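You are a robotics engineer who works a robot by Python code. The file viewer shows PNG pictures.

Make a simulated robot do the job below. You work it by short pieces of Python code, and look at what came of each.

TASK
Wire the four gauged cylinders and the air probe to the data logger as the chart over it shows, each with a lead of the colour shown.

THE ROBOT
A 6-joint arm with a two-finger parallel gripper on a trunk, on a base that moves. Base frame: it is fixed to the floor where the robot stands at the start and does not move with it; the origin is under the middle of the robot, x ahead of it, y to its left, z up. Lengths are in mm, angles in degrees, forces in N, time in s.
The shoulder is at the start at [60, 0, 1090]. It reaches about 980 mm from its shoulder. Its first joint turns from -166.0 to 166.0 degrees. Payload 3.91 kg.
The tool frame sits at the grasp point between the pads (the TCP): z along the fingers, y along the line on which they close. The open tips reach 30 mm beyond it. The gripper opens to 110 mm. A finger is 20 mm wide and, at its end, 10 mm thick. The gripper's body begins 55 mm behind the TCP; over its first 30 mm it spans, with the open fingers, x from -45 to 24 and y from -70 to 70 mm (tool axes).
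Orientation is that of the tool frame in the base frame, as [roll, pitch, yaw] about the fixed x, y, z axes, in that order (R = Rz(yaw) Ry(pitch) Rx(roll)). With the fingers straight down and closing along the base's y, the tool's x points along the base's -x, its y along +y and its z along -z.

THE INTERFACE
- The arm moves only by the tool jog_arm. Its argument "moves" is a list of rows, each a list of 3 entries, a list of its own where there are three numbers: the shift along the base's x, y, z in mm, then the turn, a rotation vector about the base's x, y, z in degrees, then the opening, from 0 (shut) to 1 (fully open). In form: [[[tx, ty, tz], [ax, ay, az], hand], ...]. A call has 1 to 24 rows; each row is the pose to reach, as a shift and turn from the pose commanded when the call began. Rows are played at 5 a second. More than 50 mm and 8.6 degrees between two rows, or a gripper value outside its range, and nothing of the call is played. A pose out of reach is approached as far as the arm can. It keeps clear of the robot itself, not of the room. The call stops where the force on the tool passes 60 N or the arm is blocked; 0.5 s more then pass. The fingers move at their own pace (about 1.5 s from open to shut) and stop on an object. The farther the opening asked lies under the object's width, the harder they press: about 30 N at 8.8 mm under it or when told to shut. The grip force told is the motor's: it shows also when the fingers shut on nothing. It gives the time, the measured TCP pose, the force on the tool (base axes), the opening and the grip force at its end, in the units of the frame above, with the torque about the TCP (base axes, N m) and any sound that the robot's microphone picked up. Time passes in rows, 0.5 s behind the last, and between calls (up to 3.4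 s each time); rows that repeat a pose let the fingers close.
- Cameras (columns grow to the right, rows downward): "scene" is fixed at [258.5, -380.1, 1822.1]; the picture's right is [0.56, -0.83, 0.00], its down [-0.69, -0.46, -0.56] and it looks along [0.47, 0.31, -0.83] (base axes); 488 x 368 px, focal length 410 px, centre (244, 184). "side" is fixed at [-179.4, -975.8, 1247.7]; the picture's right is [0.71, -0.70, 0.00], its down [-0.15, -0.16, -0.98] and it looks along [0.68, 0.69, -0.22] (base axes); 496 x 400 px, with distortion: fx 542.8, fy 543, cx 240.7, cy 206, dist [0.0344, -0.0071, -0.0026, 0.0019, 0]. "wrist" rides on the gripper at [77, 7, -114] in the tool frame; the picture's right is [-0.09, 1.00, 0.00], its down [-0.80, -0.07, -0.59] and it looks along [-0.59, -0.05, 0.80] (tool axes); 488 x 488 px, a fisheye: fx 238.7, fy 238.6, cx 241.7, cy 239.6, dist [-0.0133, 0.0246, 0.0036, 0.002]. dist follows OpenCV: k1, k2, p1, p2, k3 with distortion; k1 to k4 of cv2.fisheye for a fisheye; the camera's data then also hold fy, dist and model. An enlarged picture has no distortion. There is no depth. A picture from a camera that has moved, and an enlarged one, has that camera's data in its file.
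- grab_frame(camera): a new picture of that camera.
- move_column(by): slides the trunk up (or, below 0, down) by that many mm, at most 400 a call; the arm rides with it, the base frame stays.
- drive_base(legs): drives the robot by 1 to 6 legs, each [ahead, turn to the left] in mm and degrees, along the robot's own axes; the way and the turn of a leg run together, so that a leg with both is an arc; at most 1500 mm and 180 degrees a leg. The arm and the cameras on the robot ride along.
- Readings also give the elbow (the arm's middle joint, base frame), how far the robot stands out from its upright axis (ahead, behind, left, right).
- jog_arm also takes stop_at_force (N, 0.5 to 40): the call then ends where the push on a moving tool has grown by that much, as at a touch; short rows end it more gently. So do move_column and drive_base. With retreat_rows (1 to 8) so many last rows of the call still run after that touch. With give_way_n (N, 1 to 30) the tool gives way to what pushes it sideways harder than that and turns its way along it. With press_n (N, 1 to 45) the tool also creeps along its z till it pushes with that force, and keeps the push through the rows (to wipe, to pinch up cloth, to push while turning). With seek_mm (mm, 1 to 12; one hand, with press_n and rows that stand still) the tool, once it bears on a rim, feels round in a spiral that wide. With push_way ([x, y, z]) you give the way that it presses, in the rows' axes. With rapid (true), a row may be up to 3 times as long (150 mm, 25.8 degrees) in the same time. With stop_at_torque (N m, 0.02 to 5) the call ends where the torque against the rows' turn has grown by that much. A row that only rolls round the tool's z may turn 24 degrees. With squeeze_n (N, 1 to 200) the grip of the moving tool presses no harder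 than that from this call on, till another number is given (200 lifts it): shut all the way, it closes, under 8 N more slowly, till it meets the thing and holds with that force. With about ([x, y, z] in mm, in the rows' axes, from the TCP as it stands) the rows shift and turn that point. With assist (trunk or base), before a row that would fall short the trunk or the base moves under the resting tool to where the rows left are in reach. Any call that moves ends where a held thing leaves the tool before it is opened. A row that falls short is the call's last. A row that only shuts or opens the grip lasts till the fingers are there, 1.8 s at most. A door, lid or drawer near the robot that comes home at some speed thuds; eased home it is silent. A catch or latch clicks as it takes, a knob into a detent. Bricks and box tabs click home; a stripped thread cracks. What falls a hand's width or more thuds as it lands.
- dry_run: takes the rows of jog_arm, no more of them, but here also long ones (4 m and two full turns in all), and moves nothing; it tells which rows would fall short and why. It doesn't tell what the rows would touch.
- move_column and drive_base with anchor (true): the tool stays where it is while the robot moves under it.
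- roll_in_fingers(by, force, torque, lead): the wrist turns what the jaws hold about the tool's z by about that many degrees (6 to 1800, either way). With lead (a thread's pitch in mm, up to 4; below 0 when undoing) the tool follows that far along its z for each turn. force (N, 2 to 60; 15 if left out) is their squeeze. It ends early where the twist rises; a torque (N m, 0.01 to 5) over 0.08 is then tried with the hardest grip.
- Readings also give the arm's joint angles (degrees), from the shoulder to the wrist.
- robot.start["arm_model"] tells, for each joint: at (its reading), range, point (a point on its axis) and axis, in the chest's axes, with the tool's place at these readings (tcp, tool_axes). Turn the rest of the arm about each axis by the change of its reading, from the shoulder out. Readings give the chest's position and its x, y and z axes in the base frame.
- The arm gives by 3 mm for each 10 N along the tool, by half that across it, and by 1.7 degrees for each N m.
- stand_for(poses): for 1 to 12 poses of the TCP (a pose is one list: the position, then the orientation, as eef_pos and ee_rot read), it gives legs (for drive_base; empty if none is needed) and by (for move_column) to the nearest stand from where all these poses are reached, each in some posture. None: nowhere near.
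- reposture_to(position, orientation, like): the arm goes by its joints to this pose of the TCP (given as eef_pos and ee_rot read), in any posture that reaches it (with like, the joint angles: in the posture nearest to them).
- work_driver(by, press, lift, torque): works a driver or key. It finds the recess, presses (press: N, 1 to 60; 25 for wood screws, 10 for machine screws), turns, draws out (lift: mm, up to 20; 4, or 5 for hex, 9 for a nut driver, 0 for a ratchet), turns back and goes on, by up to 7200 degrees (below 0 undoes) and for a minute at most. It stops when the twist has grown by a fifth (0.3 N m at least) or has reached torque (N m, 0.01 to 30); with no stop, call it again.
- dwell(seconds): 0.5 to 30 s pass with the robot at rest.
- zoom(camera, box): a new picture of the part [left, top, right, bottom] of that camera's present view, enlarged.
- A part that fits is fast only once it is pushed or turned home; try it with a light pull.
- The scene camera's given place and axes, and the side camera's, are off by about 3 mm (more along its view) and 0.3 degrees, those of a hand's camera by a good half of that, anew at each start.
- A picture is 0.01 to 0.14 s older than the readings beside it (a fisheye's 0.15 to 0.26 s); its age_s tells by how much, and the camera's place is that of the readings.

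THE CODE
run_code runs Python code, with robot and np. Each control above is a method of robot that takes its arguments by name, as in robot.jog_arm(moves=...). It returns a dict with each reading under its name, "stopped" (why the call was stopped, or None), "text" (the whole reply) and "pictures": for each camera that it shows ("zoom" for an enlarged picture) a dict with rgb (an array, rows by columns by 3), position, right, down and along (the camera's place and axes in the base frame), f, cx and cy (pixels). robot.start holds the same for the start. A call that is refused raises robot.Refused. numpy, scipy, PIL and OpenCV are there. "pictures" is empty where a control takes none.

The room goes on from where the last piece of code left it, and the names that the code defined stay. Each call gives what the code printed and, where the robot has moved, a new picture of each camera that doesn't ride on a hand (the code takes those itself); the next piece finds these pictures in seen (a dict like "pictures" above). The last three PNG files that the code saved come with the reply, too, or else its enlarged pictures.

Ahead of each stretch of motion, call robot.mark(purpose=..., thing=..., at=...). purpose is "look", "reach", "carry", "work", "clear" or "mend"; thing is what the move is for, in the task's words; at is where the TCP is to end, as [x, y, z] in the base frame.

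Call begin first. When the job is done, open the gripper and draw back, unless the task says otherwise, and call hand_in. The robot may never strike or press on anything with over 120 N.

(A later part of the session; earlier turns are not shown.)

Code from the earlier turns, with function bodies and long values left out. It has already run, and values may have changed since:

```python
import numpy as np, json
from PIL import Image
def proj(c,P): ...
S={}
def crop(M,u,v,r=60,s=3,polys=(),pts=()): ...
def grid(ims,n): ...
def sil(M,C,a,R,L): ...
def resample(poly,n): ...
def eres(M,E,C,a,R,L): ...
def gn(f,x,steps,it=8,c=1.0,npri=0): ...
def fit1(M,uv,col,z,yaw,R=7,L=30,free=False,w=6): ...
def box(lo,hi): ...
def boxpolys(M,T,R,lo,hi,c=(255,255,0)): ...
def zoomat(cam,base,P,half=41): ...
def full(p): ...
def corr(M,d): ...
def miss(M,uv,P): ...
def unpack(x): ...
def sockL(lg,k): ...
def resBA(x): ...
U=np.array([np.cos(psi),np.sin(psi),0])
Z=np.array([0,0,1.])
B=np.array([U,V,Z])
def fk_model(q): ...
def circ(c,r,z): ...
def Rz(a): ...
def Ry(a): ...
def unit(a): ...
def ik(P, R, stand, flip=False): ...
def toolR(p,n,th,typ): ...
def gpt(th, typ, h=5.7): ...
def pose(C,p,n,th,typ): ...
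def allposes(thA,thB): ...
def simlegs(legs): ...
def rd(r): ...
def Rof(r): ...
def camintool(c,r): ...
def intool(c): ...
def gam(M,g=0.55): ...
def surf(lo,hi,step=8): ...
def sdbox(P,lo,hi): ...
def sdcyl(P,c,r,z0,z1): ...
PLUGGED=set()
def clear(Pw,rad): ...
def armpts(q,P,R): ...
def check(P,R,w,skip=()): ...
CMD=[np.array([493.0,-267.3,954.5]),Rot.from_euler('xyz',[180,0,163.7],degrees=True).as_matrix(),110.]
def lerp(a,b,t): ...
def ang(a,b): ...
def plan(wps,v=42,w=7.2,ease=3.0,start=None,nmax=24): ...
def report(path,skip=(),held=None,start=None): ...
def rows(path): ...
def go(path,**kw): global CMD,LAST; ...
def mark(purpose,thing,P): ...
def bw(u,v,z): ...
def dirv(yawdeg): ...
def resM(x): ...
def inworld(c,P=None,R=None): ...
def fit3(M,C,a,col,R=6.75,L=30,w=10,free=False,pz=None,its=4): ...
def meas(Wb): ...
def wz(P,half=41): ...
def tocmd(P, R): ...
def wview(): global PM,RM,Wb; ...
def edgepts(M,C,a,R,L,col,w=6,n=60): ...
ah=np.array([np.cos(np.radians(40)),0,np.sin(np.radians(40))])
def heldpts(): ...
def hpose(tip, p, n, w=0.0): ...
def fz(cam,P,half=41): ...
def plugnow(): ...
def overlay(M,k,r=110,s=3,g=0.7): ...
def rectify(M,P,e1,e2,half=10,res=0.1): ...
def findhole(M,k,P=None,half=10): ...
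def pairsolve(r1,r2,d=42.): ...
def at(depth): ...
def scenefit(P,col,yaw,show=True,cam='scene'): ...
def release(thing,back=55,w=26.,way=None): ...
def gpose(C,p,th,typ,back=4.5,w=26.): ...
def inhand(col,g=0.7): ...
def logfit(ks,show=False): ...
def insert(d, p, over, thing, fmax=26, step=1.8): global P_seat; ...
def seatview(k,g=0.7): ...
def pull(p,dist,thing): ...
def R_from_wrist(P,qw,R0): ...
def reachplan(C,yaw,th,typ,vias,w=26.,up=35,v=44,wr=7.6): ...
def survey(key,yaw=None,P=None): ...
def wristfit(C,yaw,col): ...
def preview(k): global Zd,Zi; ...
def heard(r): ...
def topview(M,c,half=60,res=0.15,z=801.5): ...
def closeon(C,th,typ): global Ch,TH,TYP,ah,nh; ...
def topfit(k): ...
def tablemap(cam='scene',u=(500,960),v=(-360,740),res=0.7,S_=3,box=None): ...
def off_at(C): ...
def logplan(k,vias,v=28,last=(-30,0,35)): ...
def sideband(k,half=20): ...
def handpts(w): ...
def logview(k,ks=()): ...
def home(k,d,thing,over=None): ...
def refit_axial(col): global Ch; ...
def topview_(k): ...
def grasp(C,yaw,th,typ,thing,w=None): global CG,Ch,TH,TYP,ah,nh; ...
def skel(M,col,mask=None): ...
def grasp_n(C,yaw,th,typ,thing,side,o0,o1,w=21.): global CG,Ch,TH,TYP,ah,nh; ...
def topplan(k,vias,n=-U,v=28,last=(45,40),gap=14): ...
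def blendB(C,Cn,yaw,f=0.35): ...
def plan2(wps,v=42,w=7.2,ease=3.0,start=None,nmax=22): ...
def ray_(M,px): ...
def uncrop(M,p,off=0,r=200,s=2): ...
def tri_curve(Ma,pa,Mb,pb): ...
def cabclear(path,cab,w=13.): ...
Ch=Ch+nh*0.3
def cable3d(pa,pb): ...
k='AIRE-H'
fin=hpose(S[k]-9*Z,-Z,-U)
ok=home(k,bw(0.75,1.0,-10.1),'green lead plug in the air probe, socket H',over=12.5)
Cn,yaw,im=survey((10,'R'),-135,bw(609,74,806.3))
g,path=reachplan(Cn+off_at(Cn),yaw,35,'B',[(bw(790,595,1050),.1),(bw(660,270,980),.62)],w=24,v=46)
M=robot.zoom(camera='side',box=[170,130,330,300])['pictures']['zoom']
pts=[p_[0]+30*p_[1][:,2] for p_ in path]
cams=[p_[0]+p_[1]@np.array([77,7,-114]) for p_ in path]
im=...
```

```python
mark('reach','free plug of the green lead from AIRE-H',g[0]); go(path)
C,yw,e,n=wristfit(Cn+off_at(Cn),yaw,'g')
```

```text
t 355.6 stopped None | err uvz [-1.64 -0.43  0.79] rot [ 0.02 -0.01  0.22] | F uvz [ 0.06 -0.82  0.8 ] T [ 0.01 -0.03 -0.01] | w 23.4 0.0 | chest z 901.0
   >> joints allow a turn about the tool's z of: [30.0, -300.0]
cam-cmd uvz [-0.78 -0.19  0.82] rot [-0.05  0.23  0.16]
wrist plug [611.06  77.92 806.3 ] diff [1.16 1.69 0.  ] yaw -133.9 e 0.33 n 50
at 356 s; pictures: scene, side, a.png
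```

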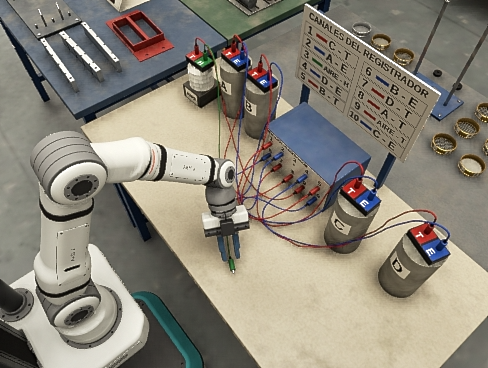

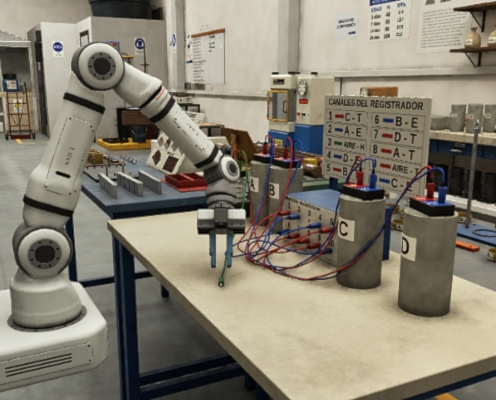

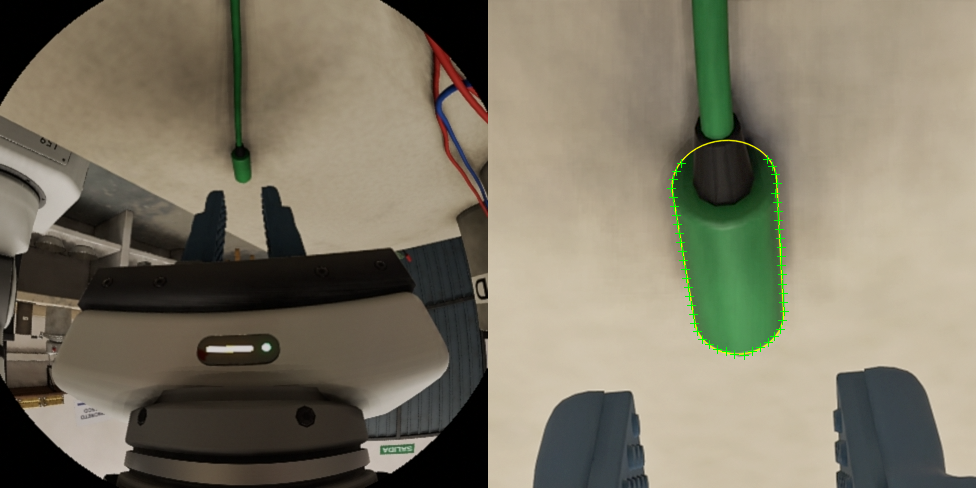

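```python
C=blendB(C,Cn+off_at(Cn),yw)
r=grasp(C,yw,35,'B','free plug of the green lead from AIRE-H')
Zh,im=inhand('g'); Image.fromarray(im).save('a.png')
k=3
path,ok=logplan(k,[(bw(0,0,45),.06),(bw(700,150,955),.62)],last=(-28,0,22),v=28)
print(ok)
for p_ in path: print(np.round(B@p_[0]), np.round(B@(p_[0]+p_[1]@Ch)), np.round(B@p_[1]@ah,2), np.round(B@(p_[0]+p_[1]@np.array([77,7,-114]))))
```

```text
t 357.4 stopped None | err uvz [-0.86  0.28  1.09] rot [-0.16  0.08 -0.13] | F uvz [0.48 0.15 1.7 ] T [0.05 0.03 0.  ] | w 12.3 30.6 | chest z 901.0
   >> mean force: [-0.03, 0.18, 1.14]
   >> joints allow a turn about the tool's z of: [30.0, -310.0]
cam-cmd uvz [-0.75  0.4   1.59] rot [-0.02  0.26 -0.07]
rows 22 step 25 mm 7.5 deg dq max [1. 4. 0. 2. 3. 2. 9.] 
 qmin [  4.   2.   0. 107. -38.  19. -11.] qmax [  8.  19.   0. 124.   8.  59. 139.] 
 clearance {'held/logger': (16.6, 22), 'logger': (31.4, 22), 'plug4': (32.9, 19), 'held/plug4': (38.1, 18)}
True
[618.  91. 837.] [611.  77. 813.] [-0.42 -0.91 -0.02] [677. 204. 889.]
[618.  92. 854.] [613.  78. 829.] [-0.39 -0.92 -0.06] [672. 205. 911.]
[624.  96. 872.] [621.  83. 847.] [-0.29 -0.95 -0.13] [665. 210. 938.]
[632. 101. 885.] [631.  90. 859.] [-0.18 -0.97 -0.19] [658. 215. 957.]
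[640. 107. 895.] [641.  97. 868.] [-0.06 -0.97 -0.23] [651. 220. 973.]
[649. 113. 904.] [651. 104. 877.] [ 0.07 -0.96 -0.27] [645. 224. 986.]
[657. 119. 913.] [661. 111. 886.] [ 0.19 -0.94 -0.29] [638. 226. 998.]
[666. 126. 921.] [671. 119. 894.] [ 0.32 -0.9  -0.3 ] [ 631.  228. 1007.]
[676. 132. 929.] [683. 126. 902.] [ 0.44 -0.85 -0.29] [ 627.  228. 1014.]
[687. 138. 935.] [695. 132. 908.] [ 0.55 -0.79 -0.28] [ 623.  227. 1019.]
[699. 144. 940.] [709. 139. 914.] [ 0.65 -0.71 -0.26] [ 623.  225. 1021.]
[713. 149. 945.] [724. 146. 918.] [ 0.74 -0.63 -0.22] [ 624.  222. 1022.]
[728. 155. 947.] [740. 152. 921.] [ 0.82 -0.54 -0.19] [ 630.  218. 1020.]
[746. 161. 947.] [760. 159. 922.] [ 0.89 -0.44 -0.15] [ 639.  213. 1015.]
[768. 166. 945.] [782. 165. 920.] [ 0.94 -0.33 -0.11] [ 652.  207. 1008.]
[790. 171. 941.] [805. 171. 917.] [ 0.97 -0.22 -0.06] [669. 201. 999.]
[815. 176. 936.] [830. 176. 912.] [ 0.99 -0.11 -0.02] [689. 195. 988.]
[837. 180. 927.] [853. 180. 903.] [ 1.   -0.03  0.  ] [709. 190. 976.]
[849. 180. 918.] [866. 180. 894.] [ 1.   -0.01  0.  ] [721. 187. 967.]
[853. 180. 915.] [869. 180. 891.] [1. 0. 0.] [725. 187. 964.]
[854. 180. 914.] [870. 180. 891.] [1. 0. 0.] [725. 187. 963.]
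[854. 180. 914.] [870. 180. 891.] [1. 0. 0.] [725. 187. 963.]
at 357 s; pictures: scene, side, a.png
```

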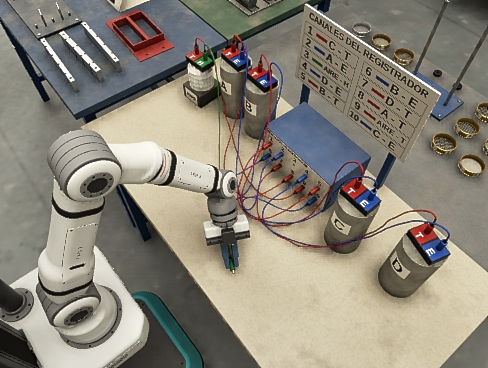

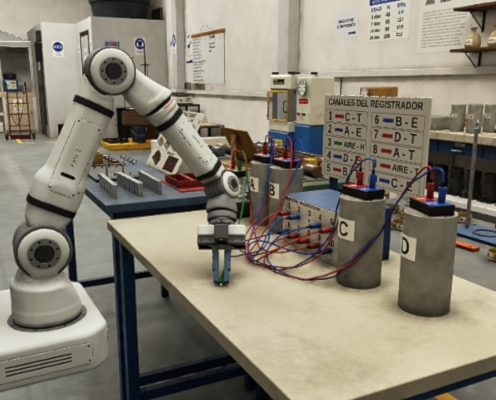

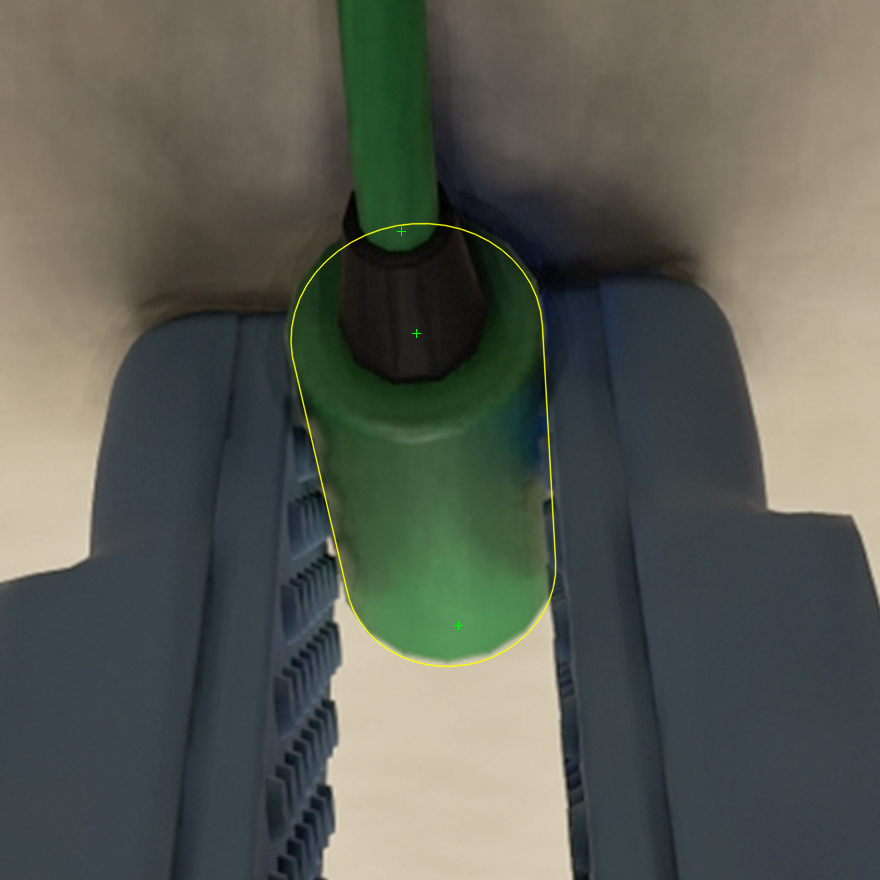

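```python
Ch=Ch-ah*0.9
path,ok=logplan(k,[(bw(0,0,45),.06),(bw(700,155,955),.62)],last=(-28,0,22),v=28)
if ok:
    mark('carry','green lead plug to logger channel 3',hpose(S[k]+9*U,U,Z)[0]); r=go(path)
    d=logview(k)
```

```text
rows 22 step 26 mm 7.5 deg dq max [ 1.  4.  0.  2.  3.  3. 10.] 
 qmin [  4.   2.   0. 107. -38.  19. -11.] qmax [  7.  19.   0. 124.   8.  59. 139.] 
 clearance {'held/logger': (16.6, 22), 'logger': (30.5, 22), 'plug4': (32.9, 19), 'held/plug4': (38.5, 18)}
t 361.9 stopped None | err uvz [-0.25 -0.32  0.85] rot [-0.12 -0.05 -0.41] | F uvz [-0.09  0.29 -0.5 ] T [ 0.   -0.01  0.04] | w 12.3 30.3 | chest z 901.0
   >> joints allow a turn about the tool's z of: [180.0, -160.0]
cam-cmd uvz [0.2  0.97 0.74] rot [-0.08 -0.08 -0.22]
plane hit - tip [18.    0.78 -1.14] 0.92
at 362 s; pictures: scene, side, a.png, b.png
```

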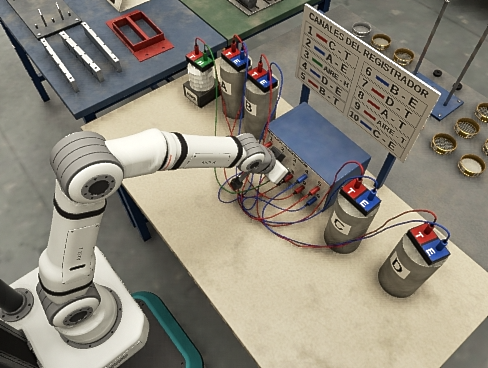

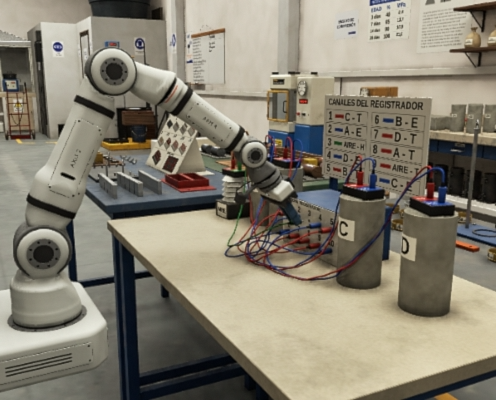

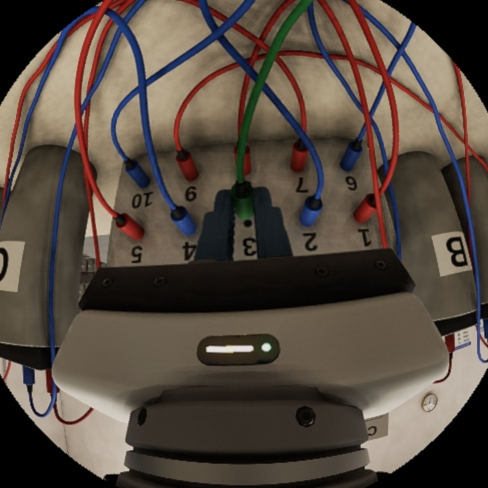

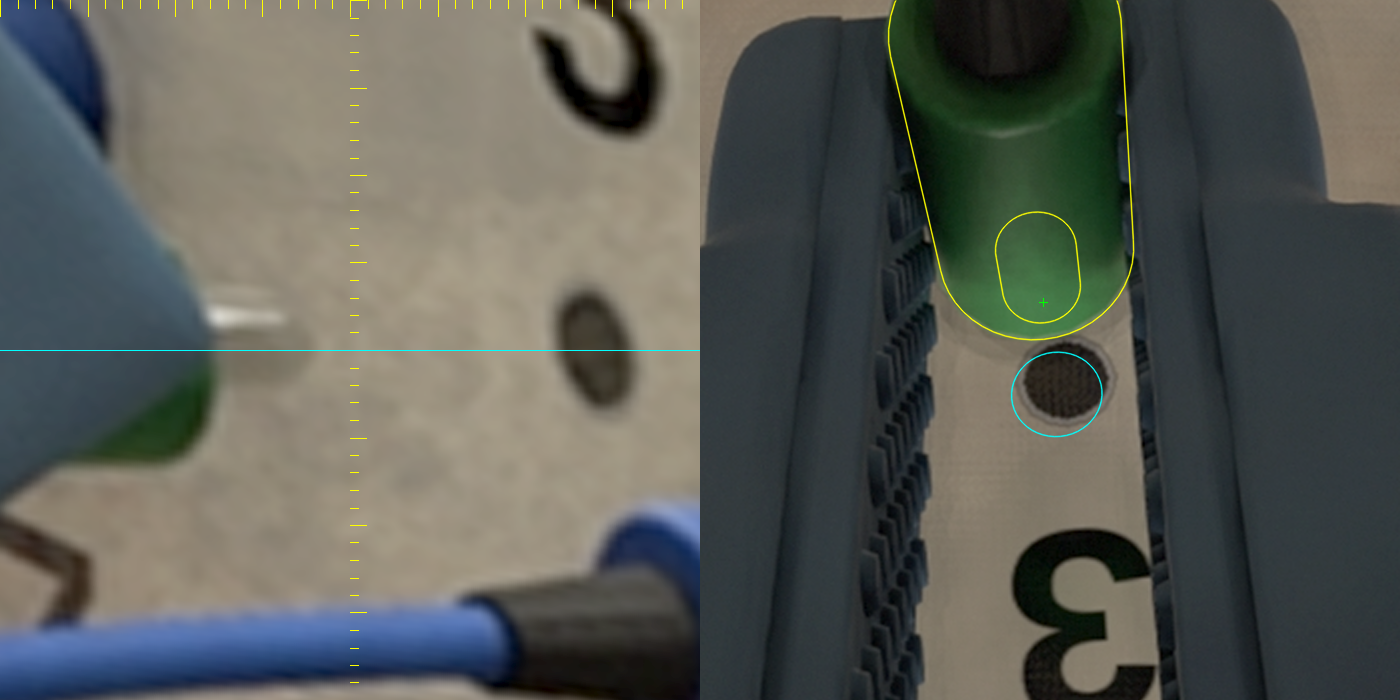

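```python
ok=home(k,bw(17.3,0.75,-0.8),'green lead plug in logger channel 3',over=8.5)
print(ok)
if ok:
    PLUGGED.add(k)
    # let go and draw back in one flowing move: out along the fingers, then up and away while opening
    s=(CMD[0],CMD[1],26.); dz=-CMD[1][:,2]
    tail=plan([(CMD[0]+dz*50,CMD[1],26.),(CMD[0]+dz*110+bw(-10,0,0),CMD[1],60.),(bw(690,180,1100),CMD[1],110.)],v=32,ease=2,start=s)
    path=[s]+tail+[tail[-1]]
    print(report(path,skip=('table',)))
    for p_ in path: print(np.round(B@p_[0]),round(p_[2]))
```

```text
t 365.3 stopped None | err uvz [-8.63  0.46  1.25] rot [ 0.05  0.95 -0.3 ] | F uvz [-18.85  -0.87   0.9 ] T [-0.03  0.49 -0.04] | w 12.3 30.3 | chest z 900.6
   >> mean force: [-18.47, 5.77, 0.81]
   >> joints allow a turn about the tool's z of: [180.0, -160.0]
   >> heard: snap
depth by reading 8.9
t 366.6 stopped None | err uvz [ 1.88 -0.11  1.45] rot [-0.04 -0.45 -0.35] | F uvz [ 5.82 -0.11  1.  ] T [-0.01 -0.17  0.01] | w 12.3 29.6 | chest z 901.3
   >> mean force: [4.13, -2.51, 0.58]
   >> joints allow a turn about the tool's z of: [180.0, -160.0]
pull 4.7 N depth by reading 9.1
cam-cmd uvz [ 1.88 -0.58  0.59] rot [-0.12 -0.37 -0.33]
HOME
True
rows 12 step 32 mm 0.0 deg dq max [0. 4. 0. 2. 0. 3. 0.] 
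 qmin [  6. -12.   0. 102.   6.  21. -10.] qmax [  8.  22.   0. 113.   7.  44.  -9.] 
 clearance {'plug3': (-1.3, 1), 'logger': (66.6, 5), 'plug4': (143.6, 7), 'C': (166.5, 8)}
True
[879. 181. 913.] 26
[872. 181. 924.] 26
[855. 181. 947.] 28
[835. 180. 971.] 38
[813. 180. 994.] 53
[ 790.  180. 1016.] 66
[ 765.  180. 1037.] 77
[ 741.  180. 1057.] 88
[ 717.  180. 1078.] 98
[ 697.  180. 1094.] 107
[ 690.  180. 1100.] 110
[ 690.  180. 1100.] 110
at 367 s; pictures: scene, side, a.png
```

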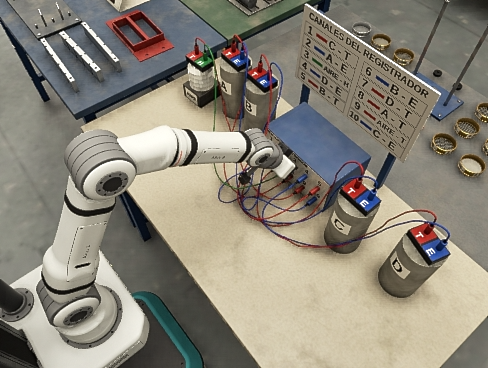

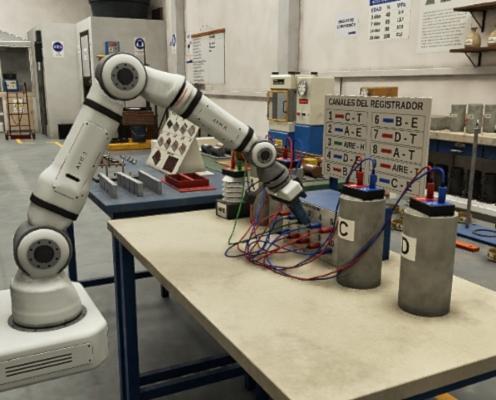

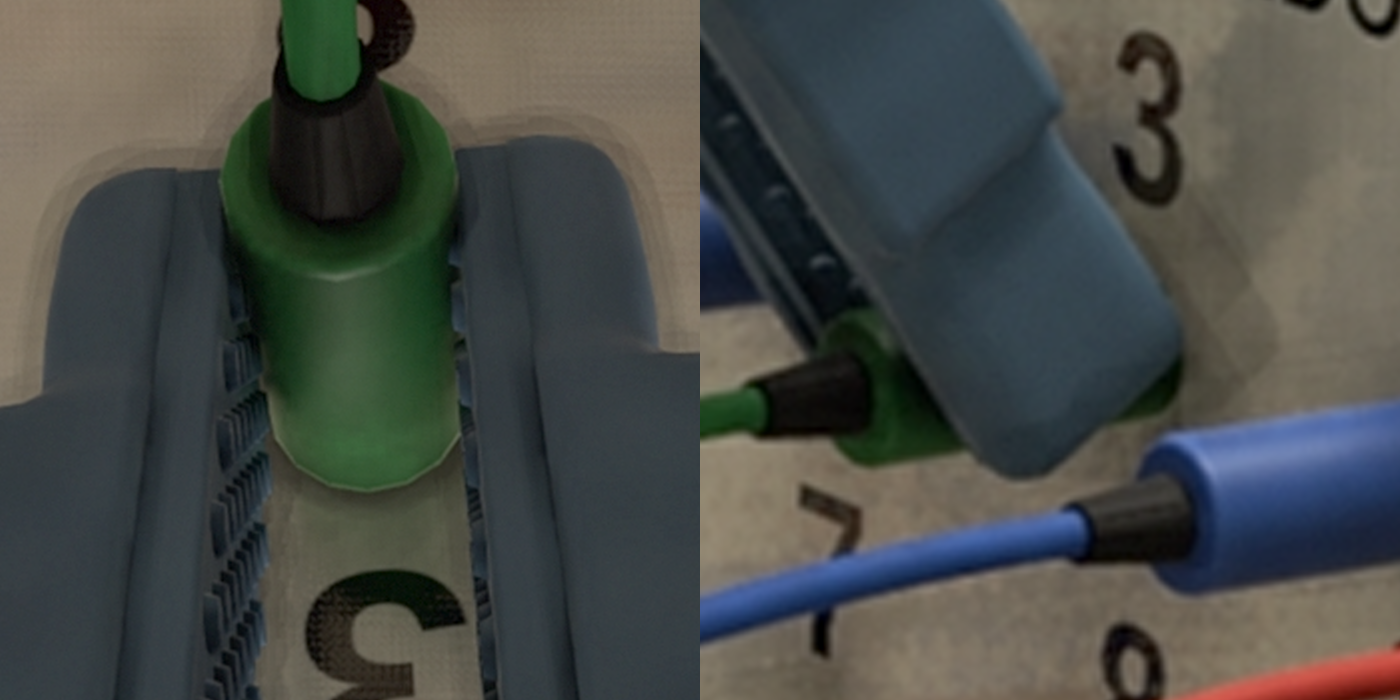

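```python
mark('clear','green lead plug in logger channel 3',path[-1][0]); r=go(path)
def zz(cam,box): return np.asarray(robot.zoom(camera=cam,box=box)['pictures']['zoom']['rgb']).astype(np.uint8)
def row(ims,H=640):
    return np.hstack([np.asarray(Image.fromarray(i).resize((int(i.shape[1]*H/i.shape[0]),H),Image.LANCZOS)) for i in ims])
Image.fromarray(row([zz('side',[265,185,350,265]),zz('scene',[245,130,335,215])],760)).save('a.png')
Image.fromarray(row([zz('side',[215,130,310,190]),zz('side',[335,150,460,225])],600)).save('b.png')
Image.fromarray(row([zz('scene',[180,25,290,105]),zz('scene',[325,150,465,270])],680)).save('c.png')
```

```text
t 370.1 stopped None | err uvz [-2.27  0.   -0.2 ] rot [-0.12 -0.35 -0.11] | F uvz [-0.25  0.44  0.  ] T [-0.01 -0.01 -0.01] | w 110.1 0.1 | chest z 901.3
   >> joints allow a turn about the tool's z of: [180.0, -160.0]
at 370 s; pictures: scene, side, a.png, b.png, c.png
```

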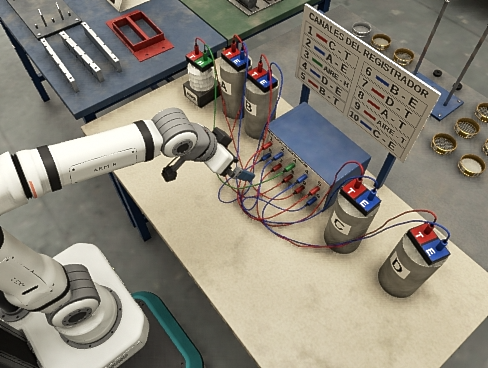

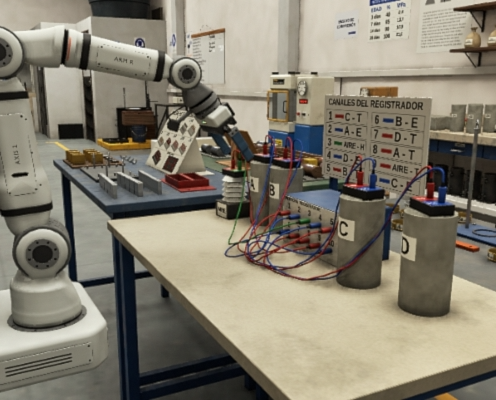

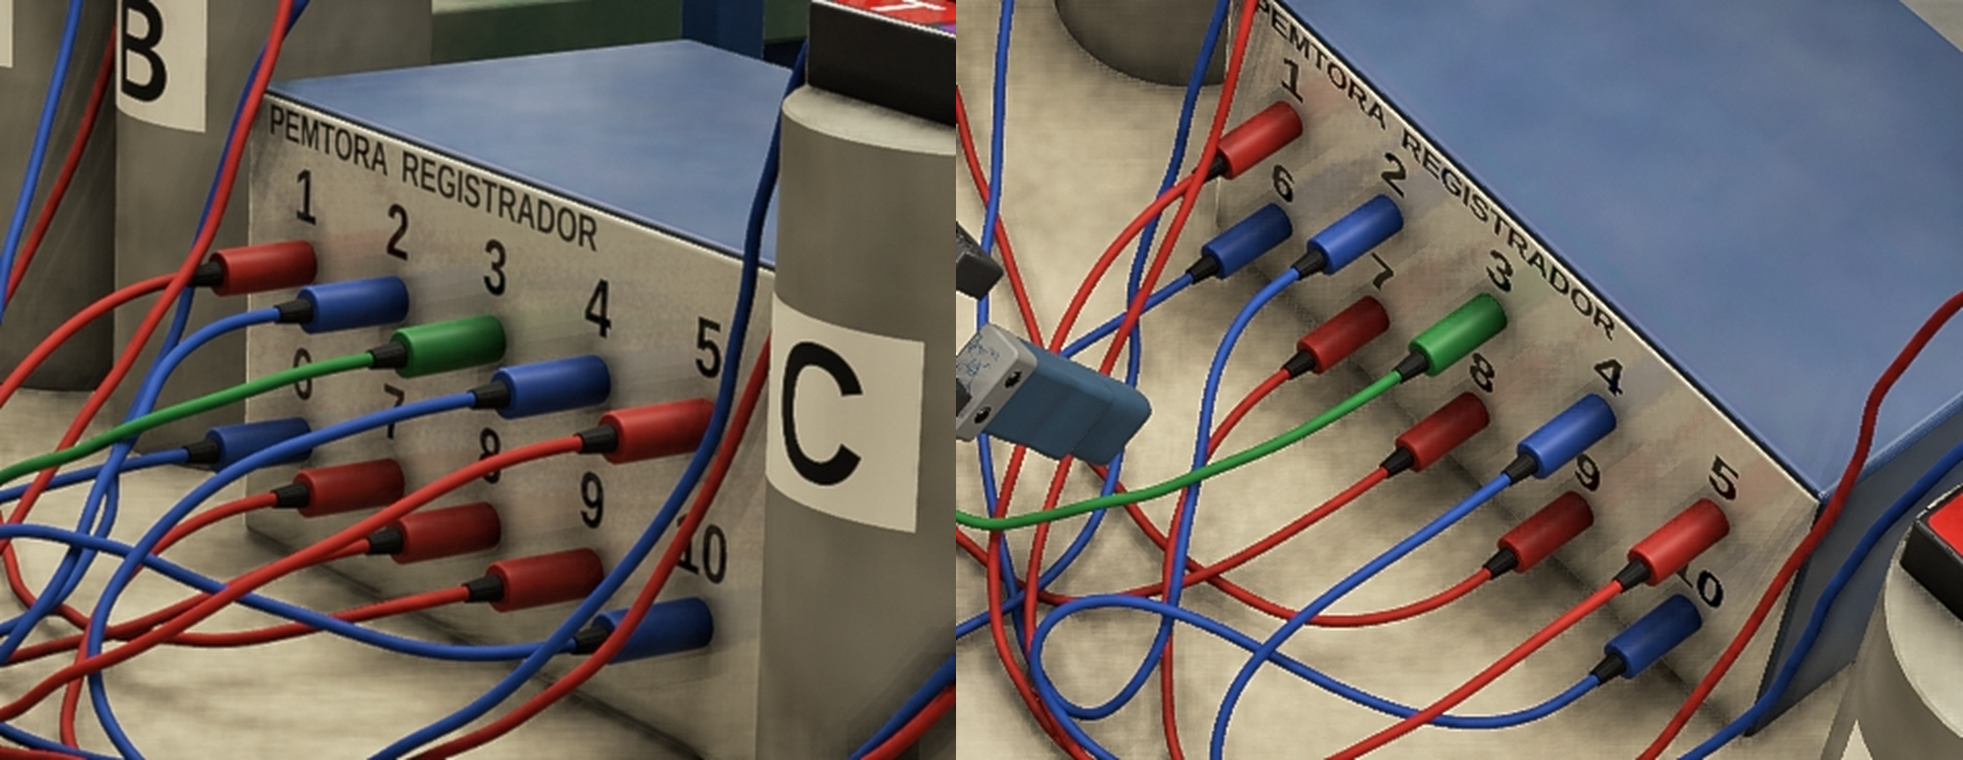

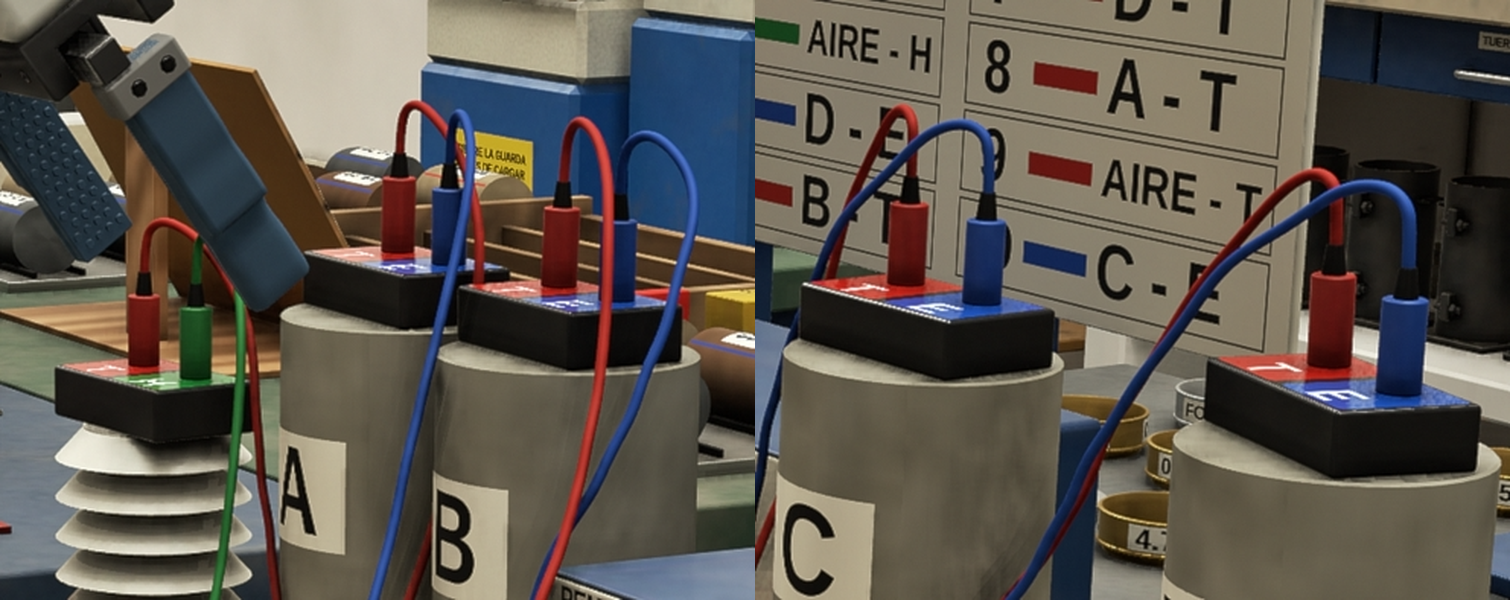

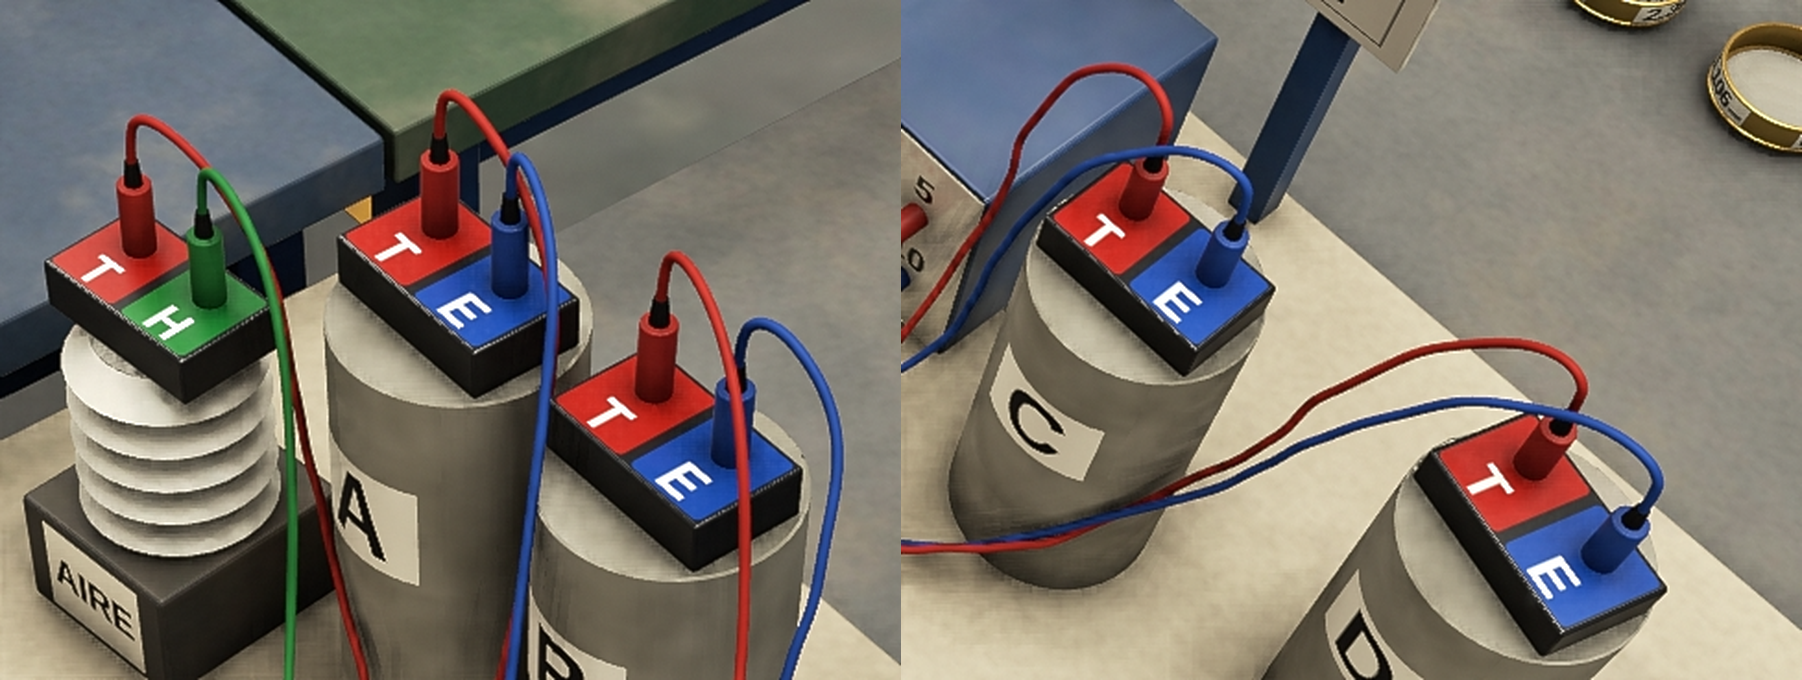

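```python
a=np.asarray(robot.start['pictures']['scene']['rgb']).astype(np.uint8); b=np.asarray(robot.grab_frame(camera='scene')['pictures']['scene']['rgb']).astype(np.uint8)
Image.fromarray(row([a,b],720)).save('a.png')
Image.fromarray(row([zz('side',[320,90,435,200]),zz('scene',[205,130,365,265])],760)).save('b.png')
```

```text
at 370 s; pictures: a.png, b.png
```

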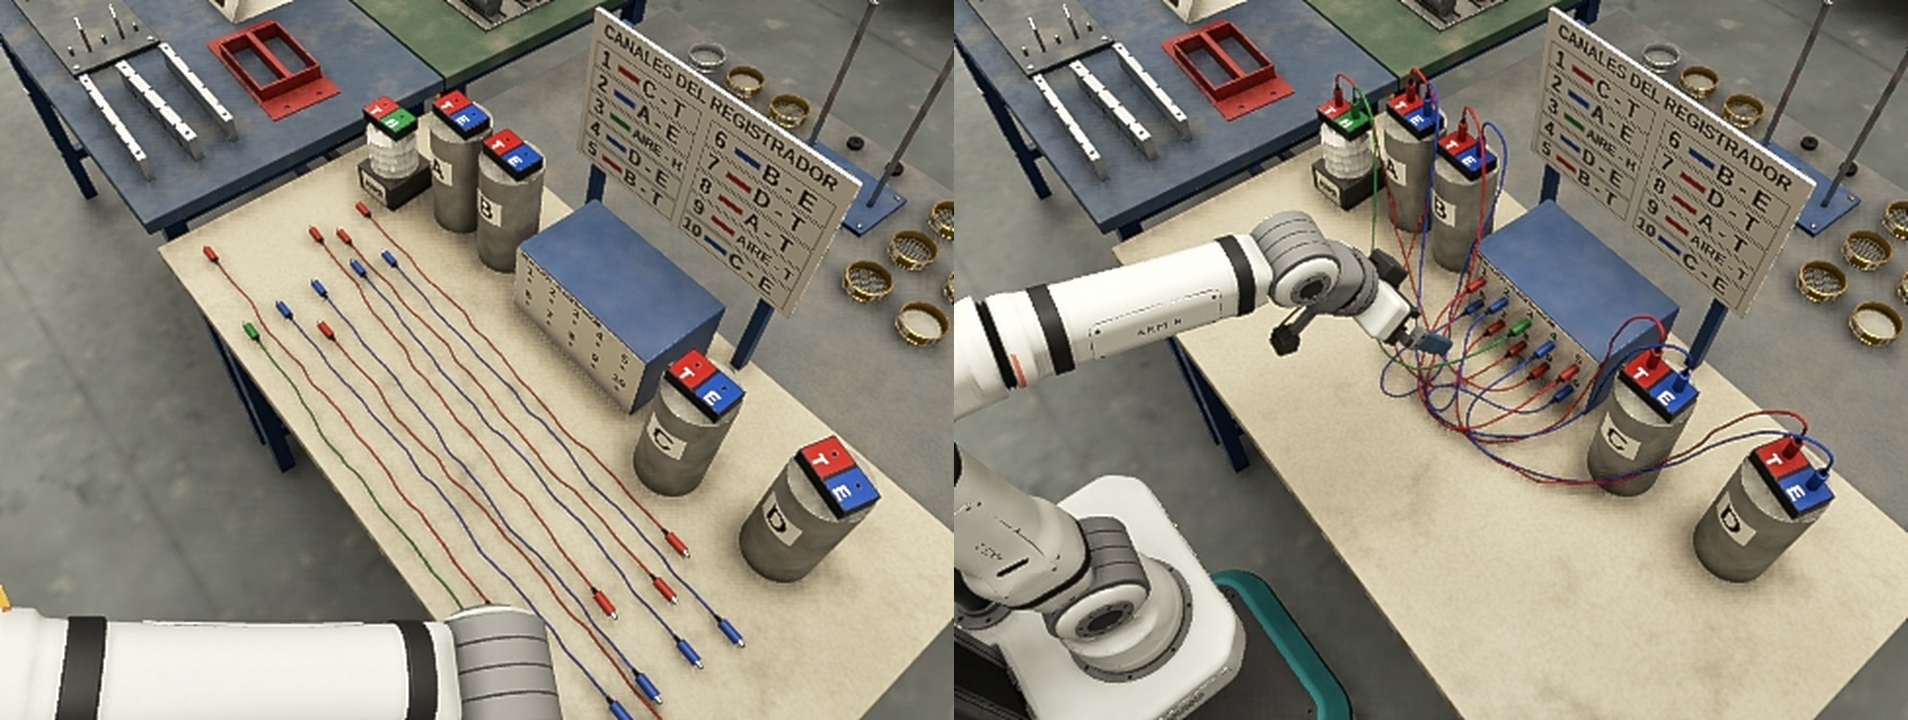

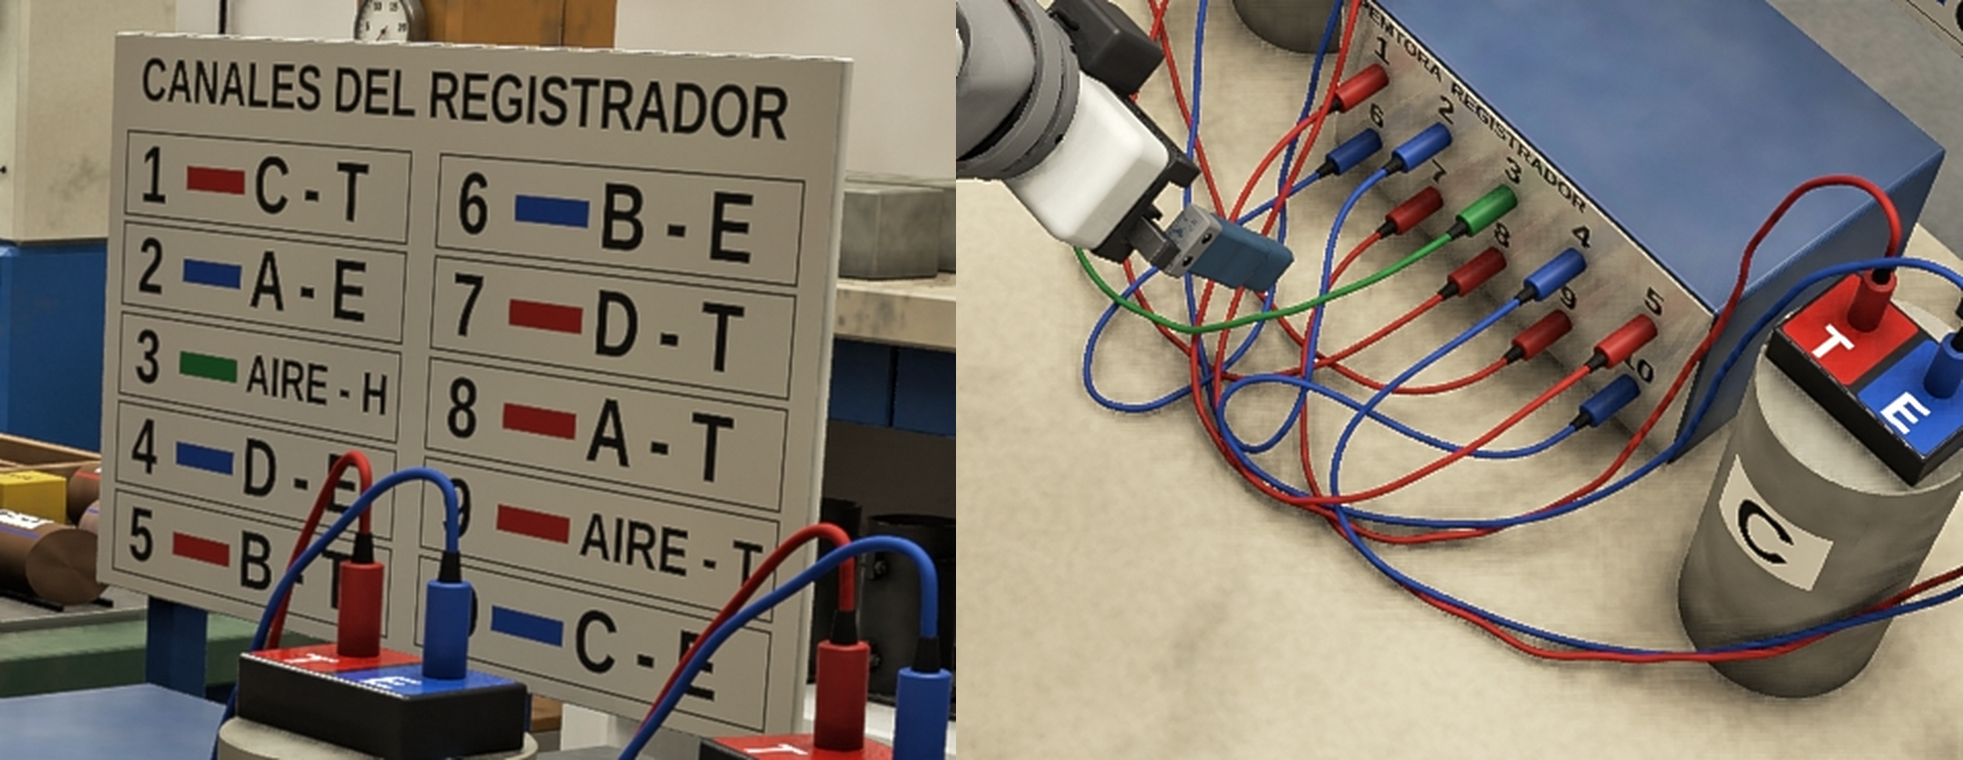

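Request:
hand_in()

```text
Handed in.
```

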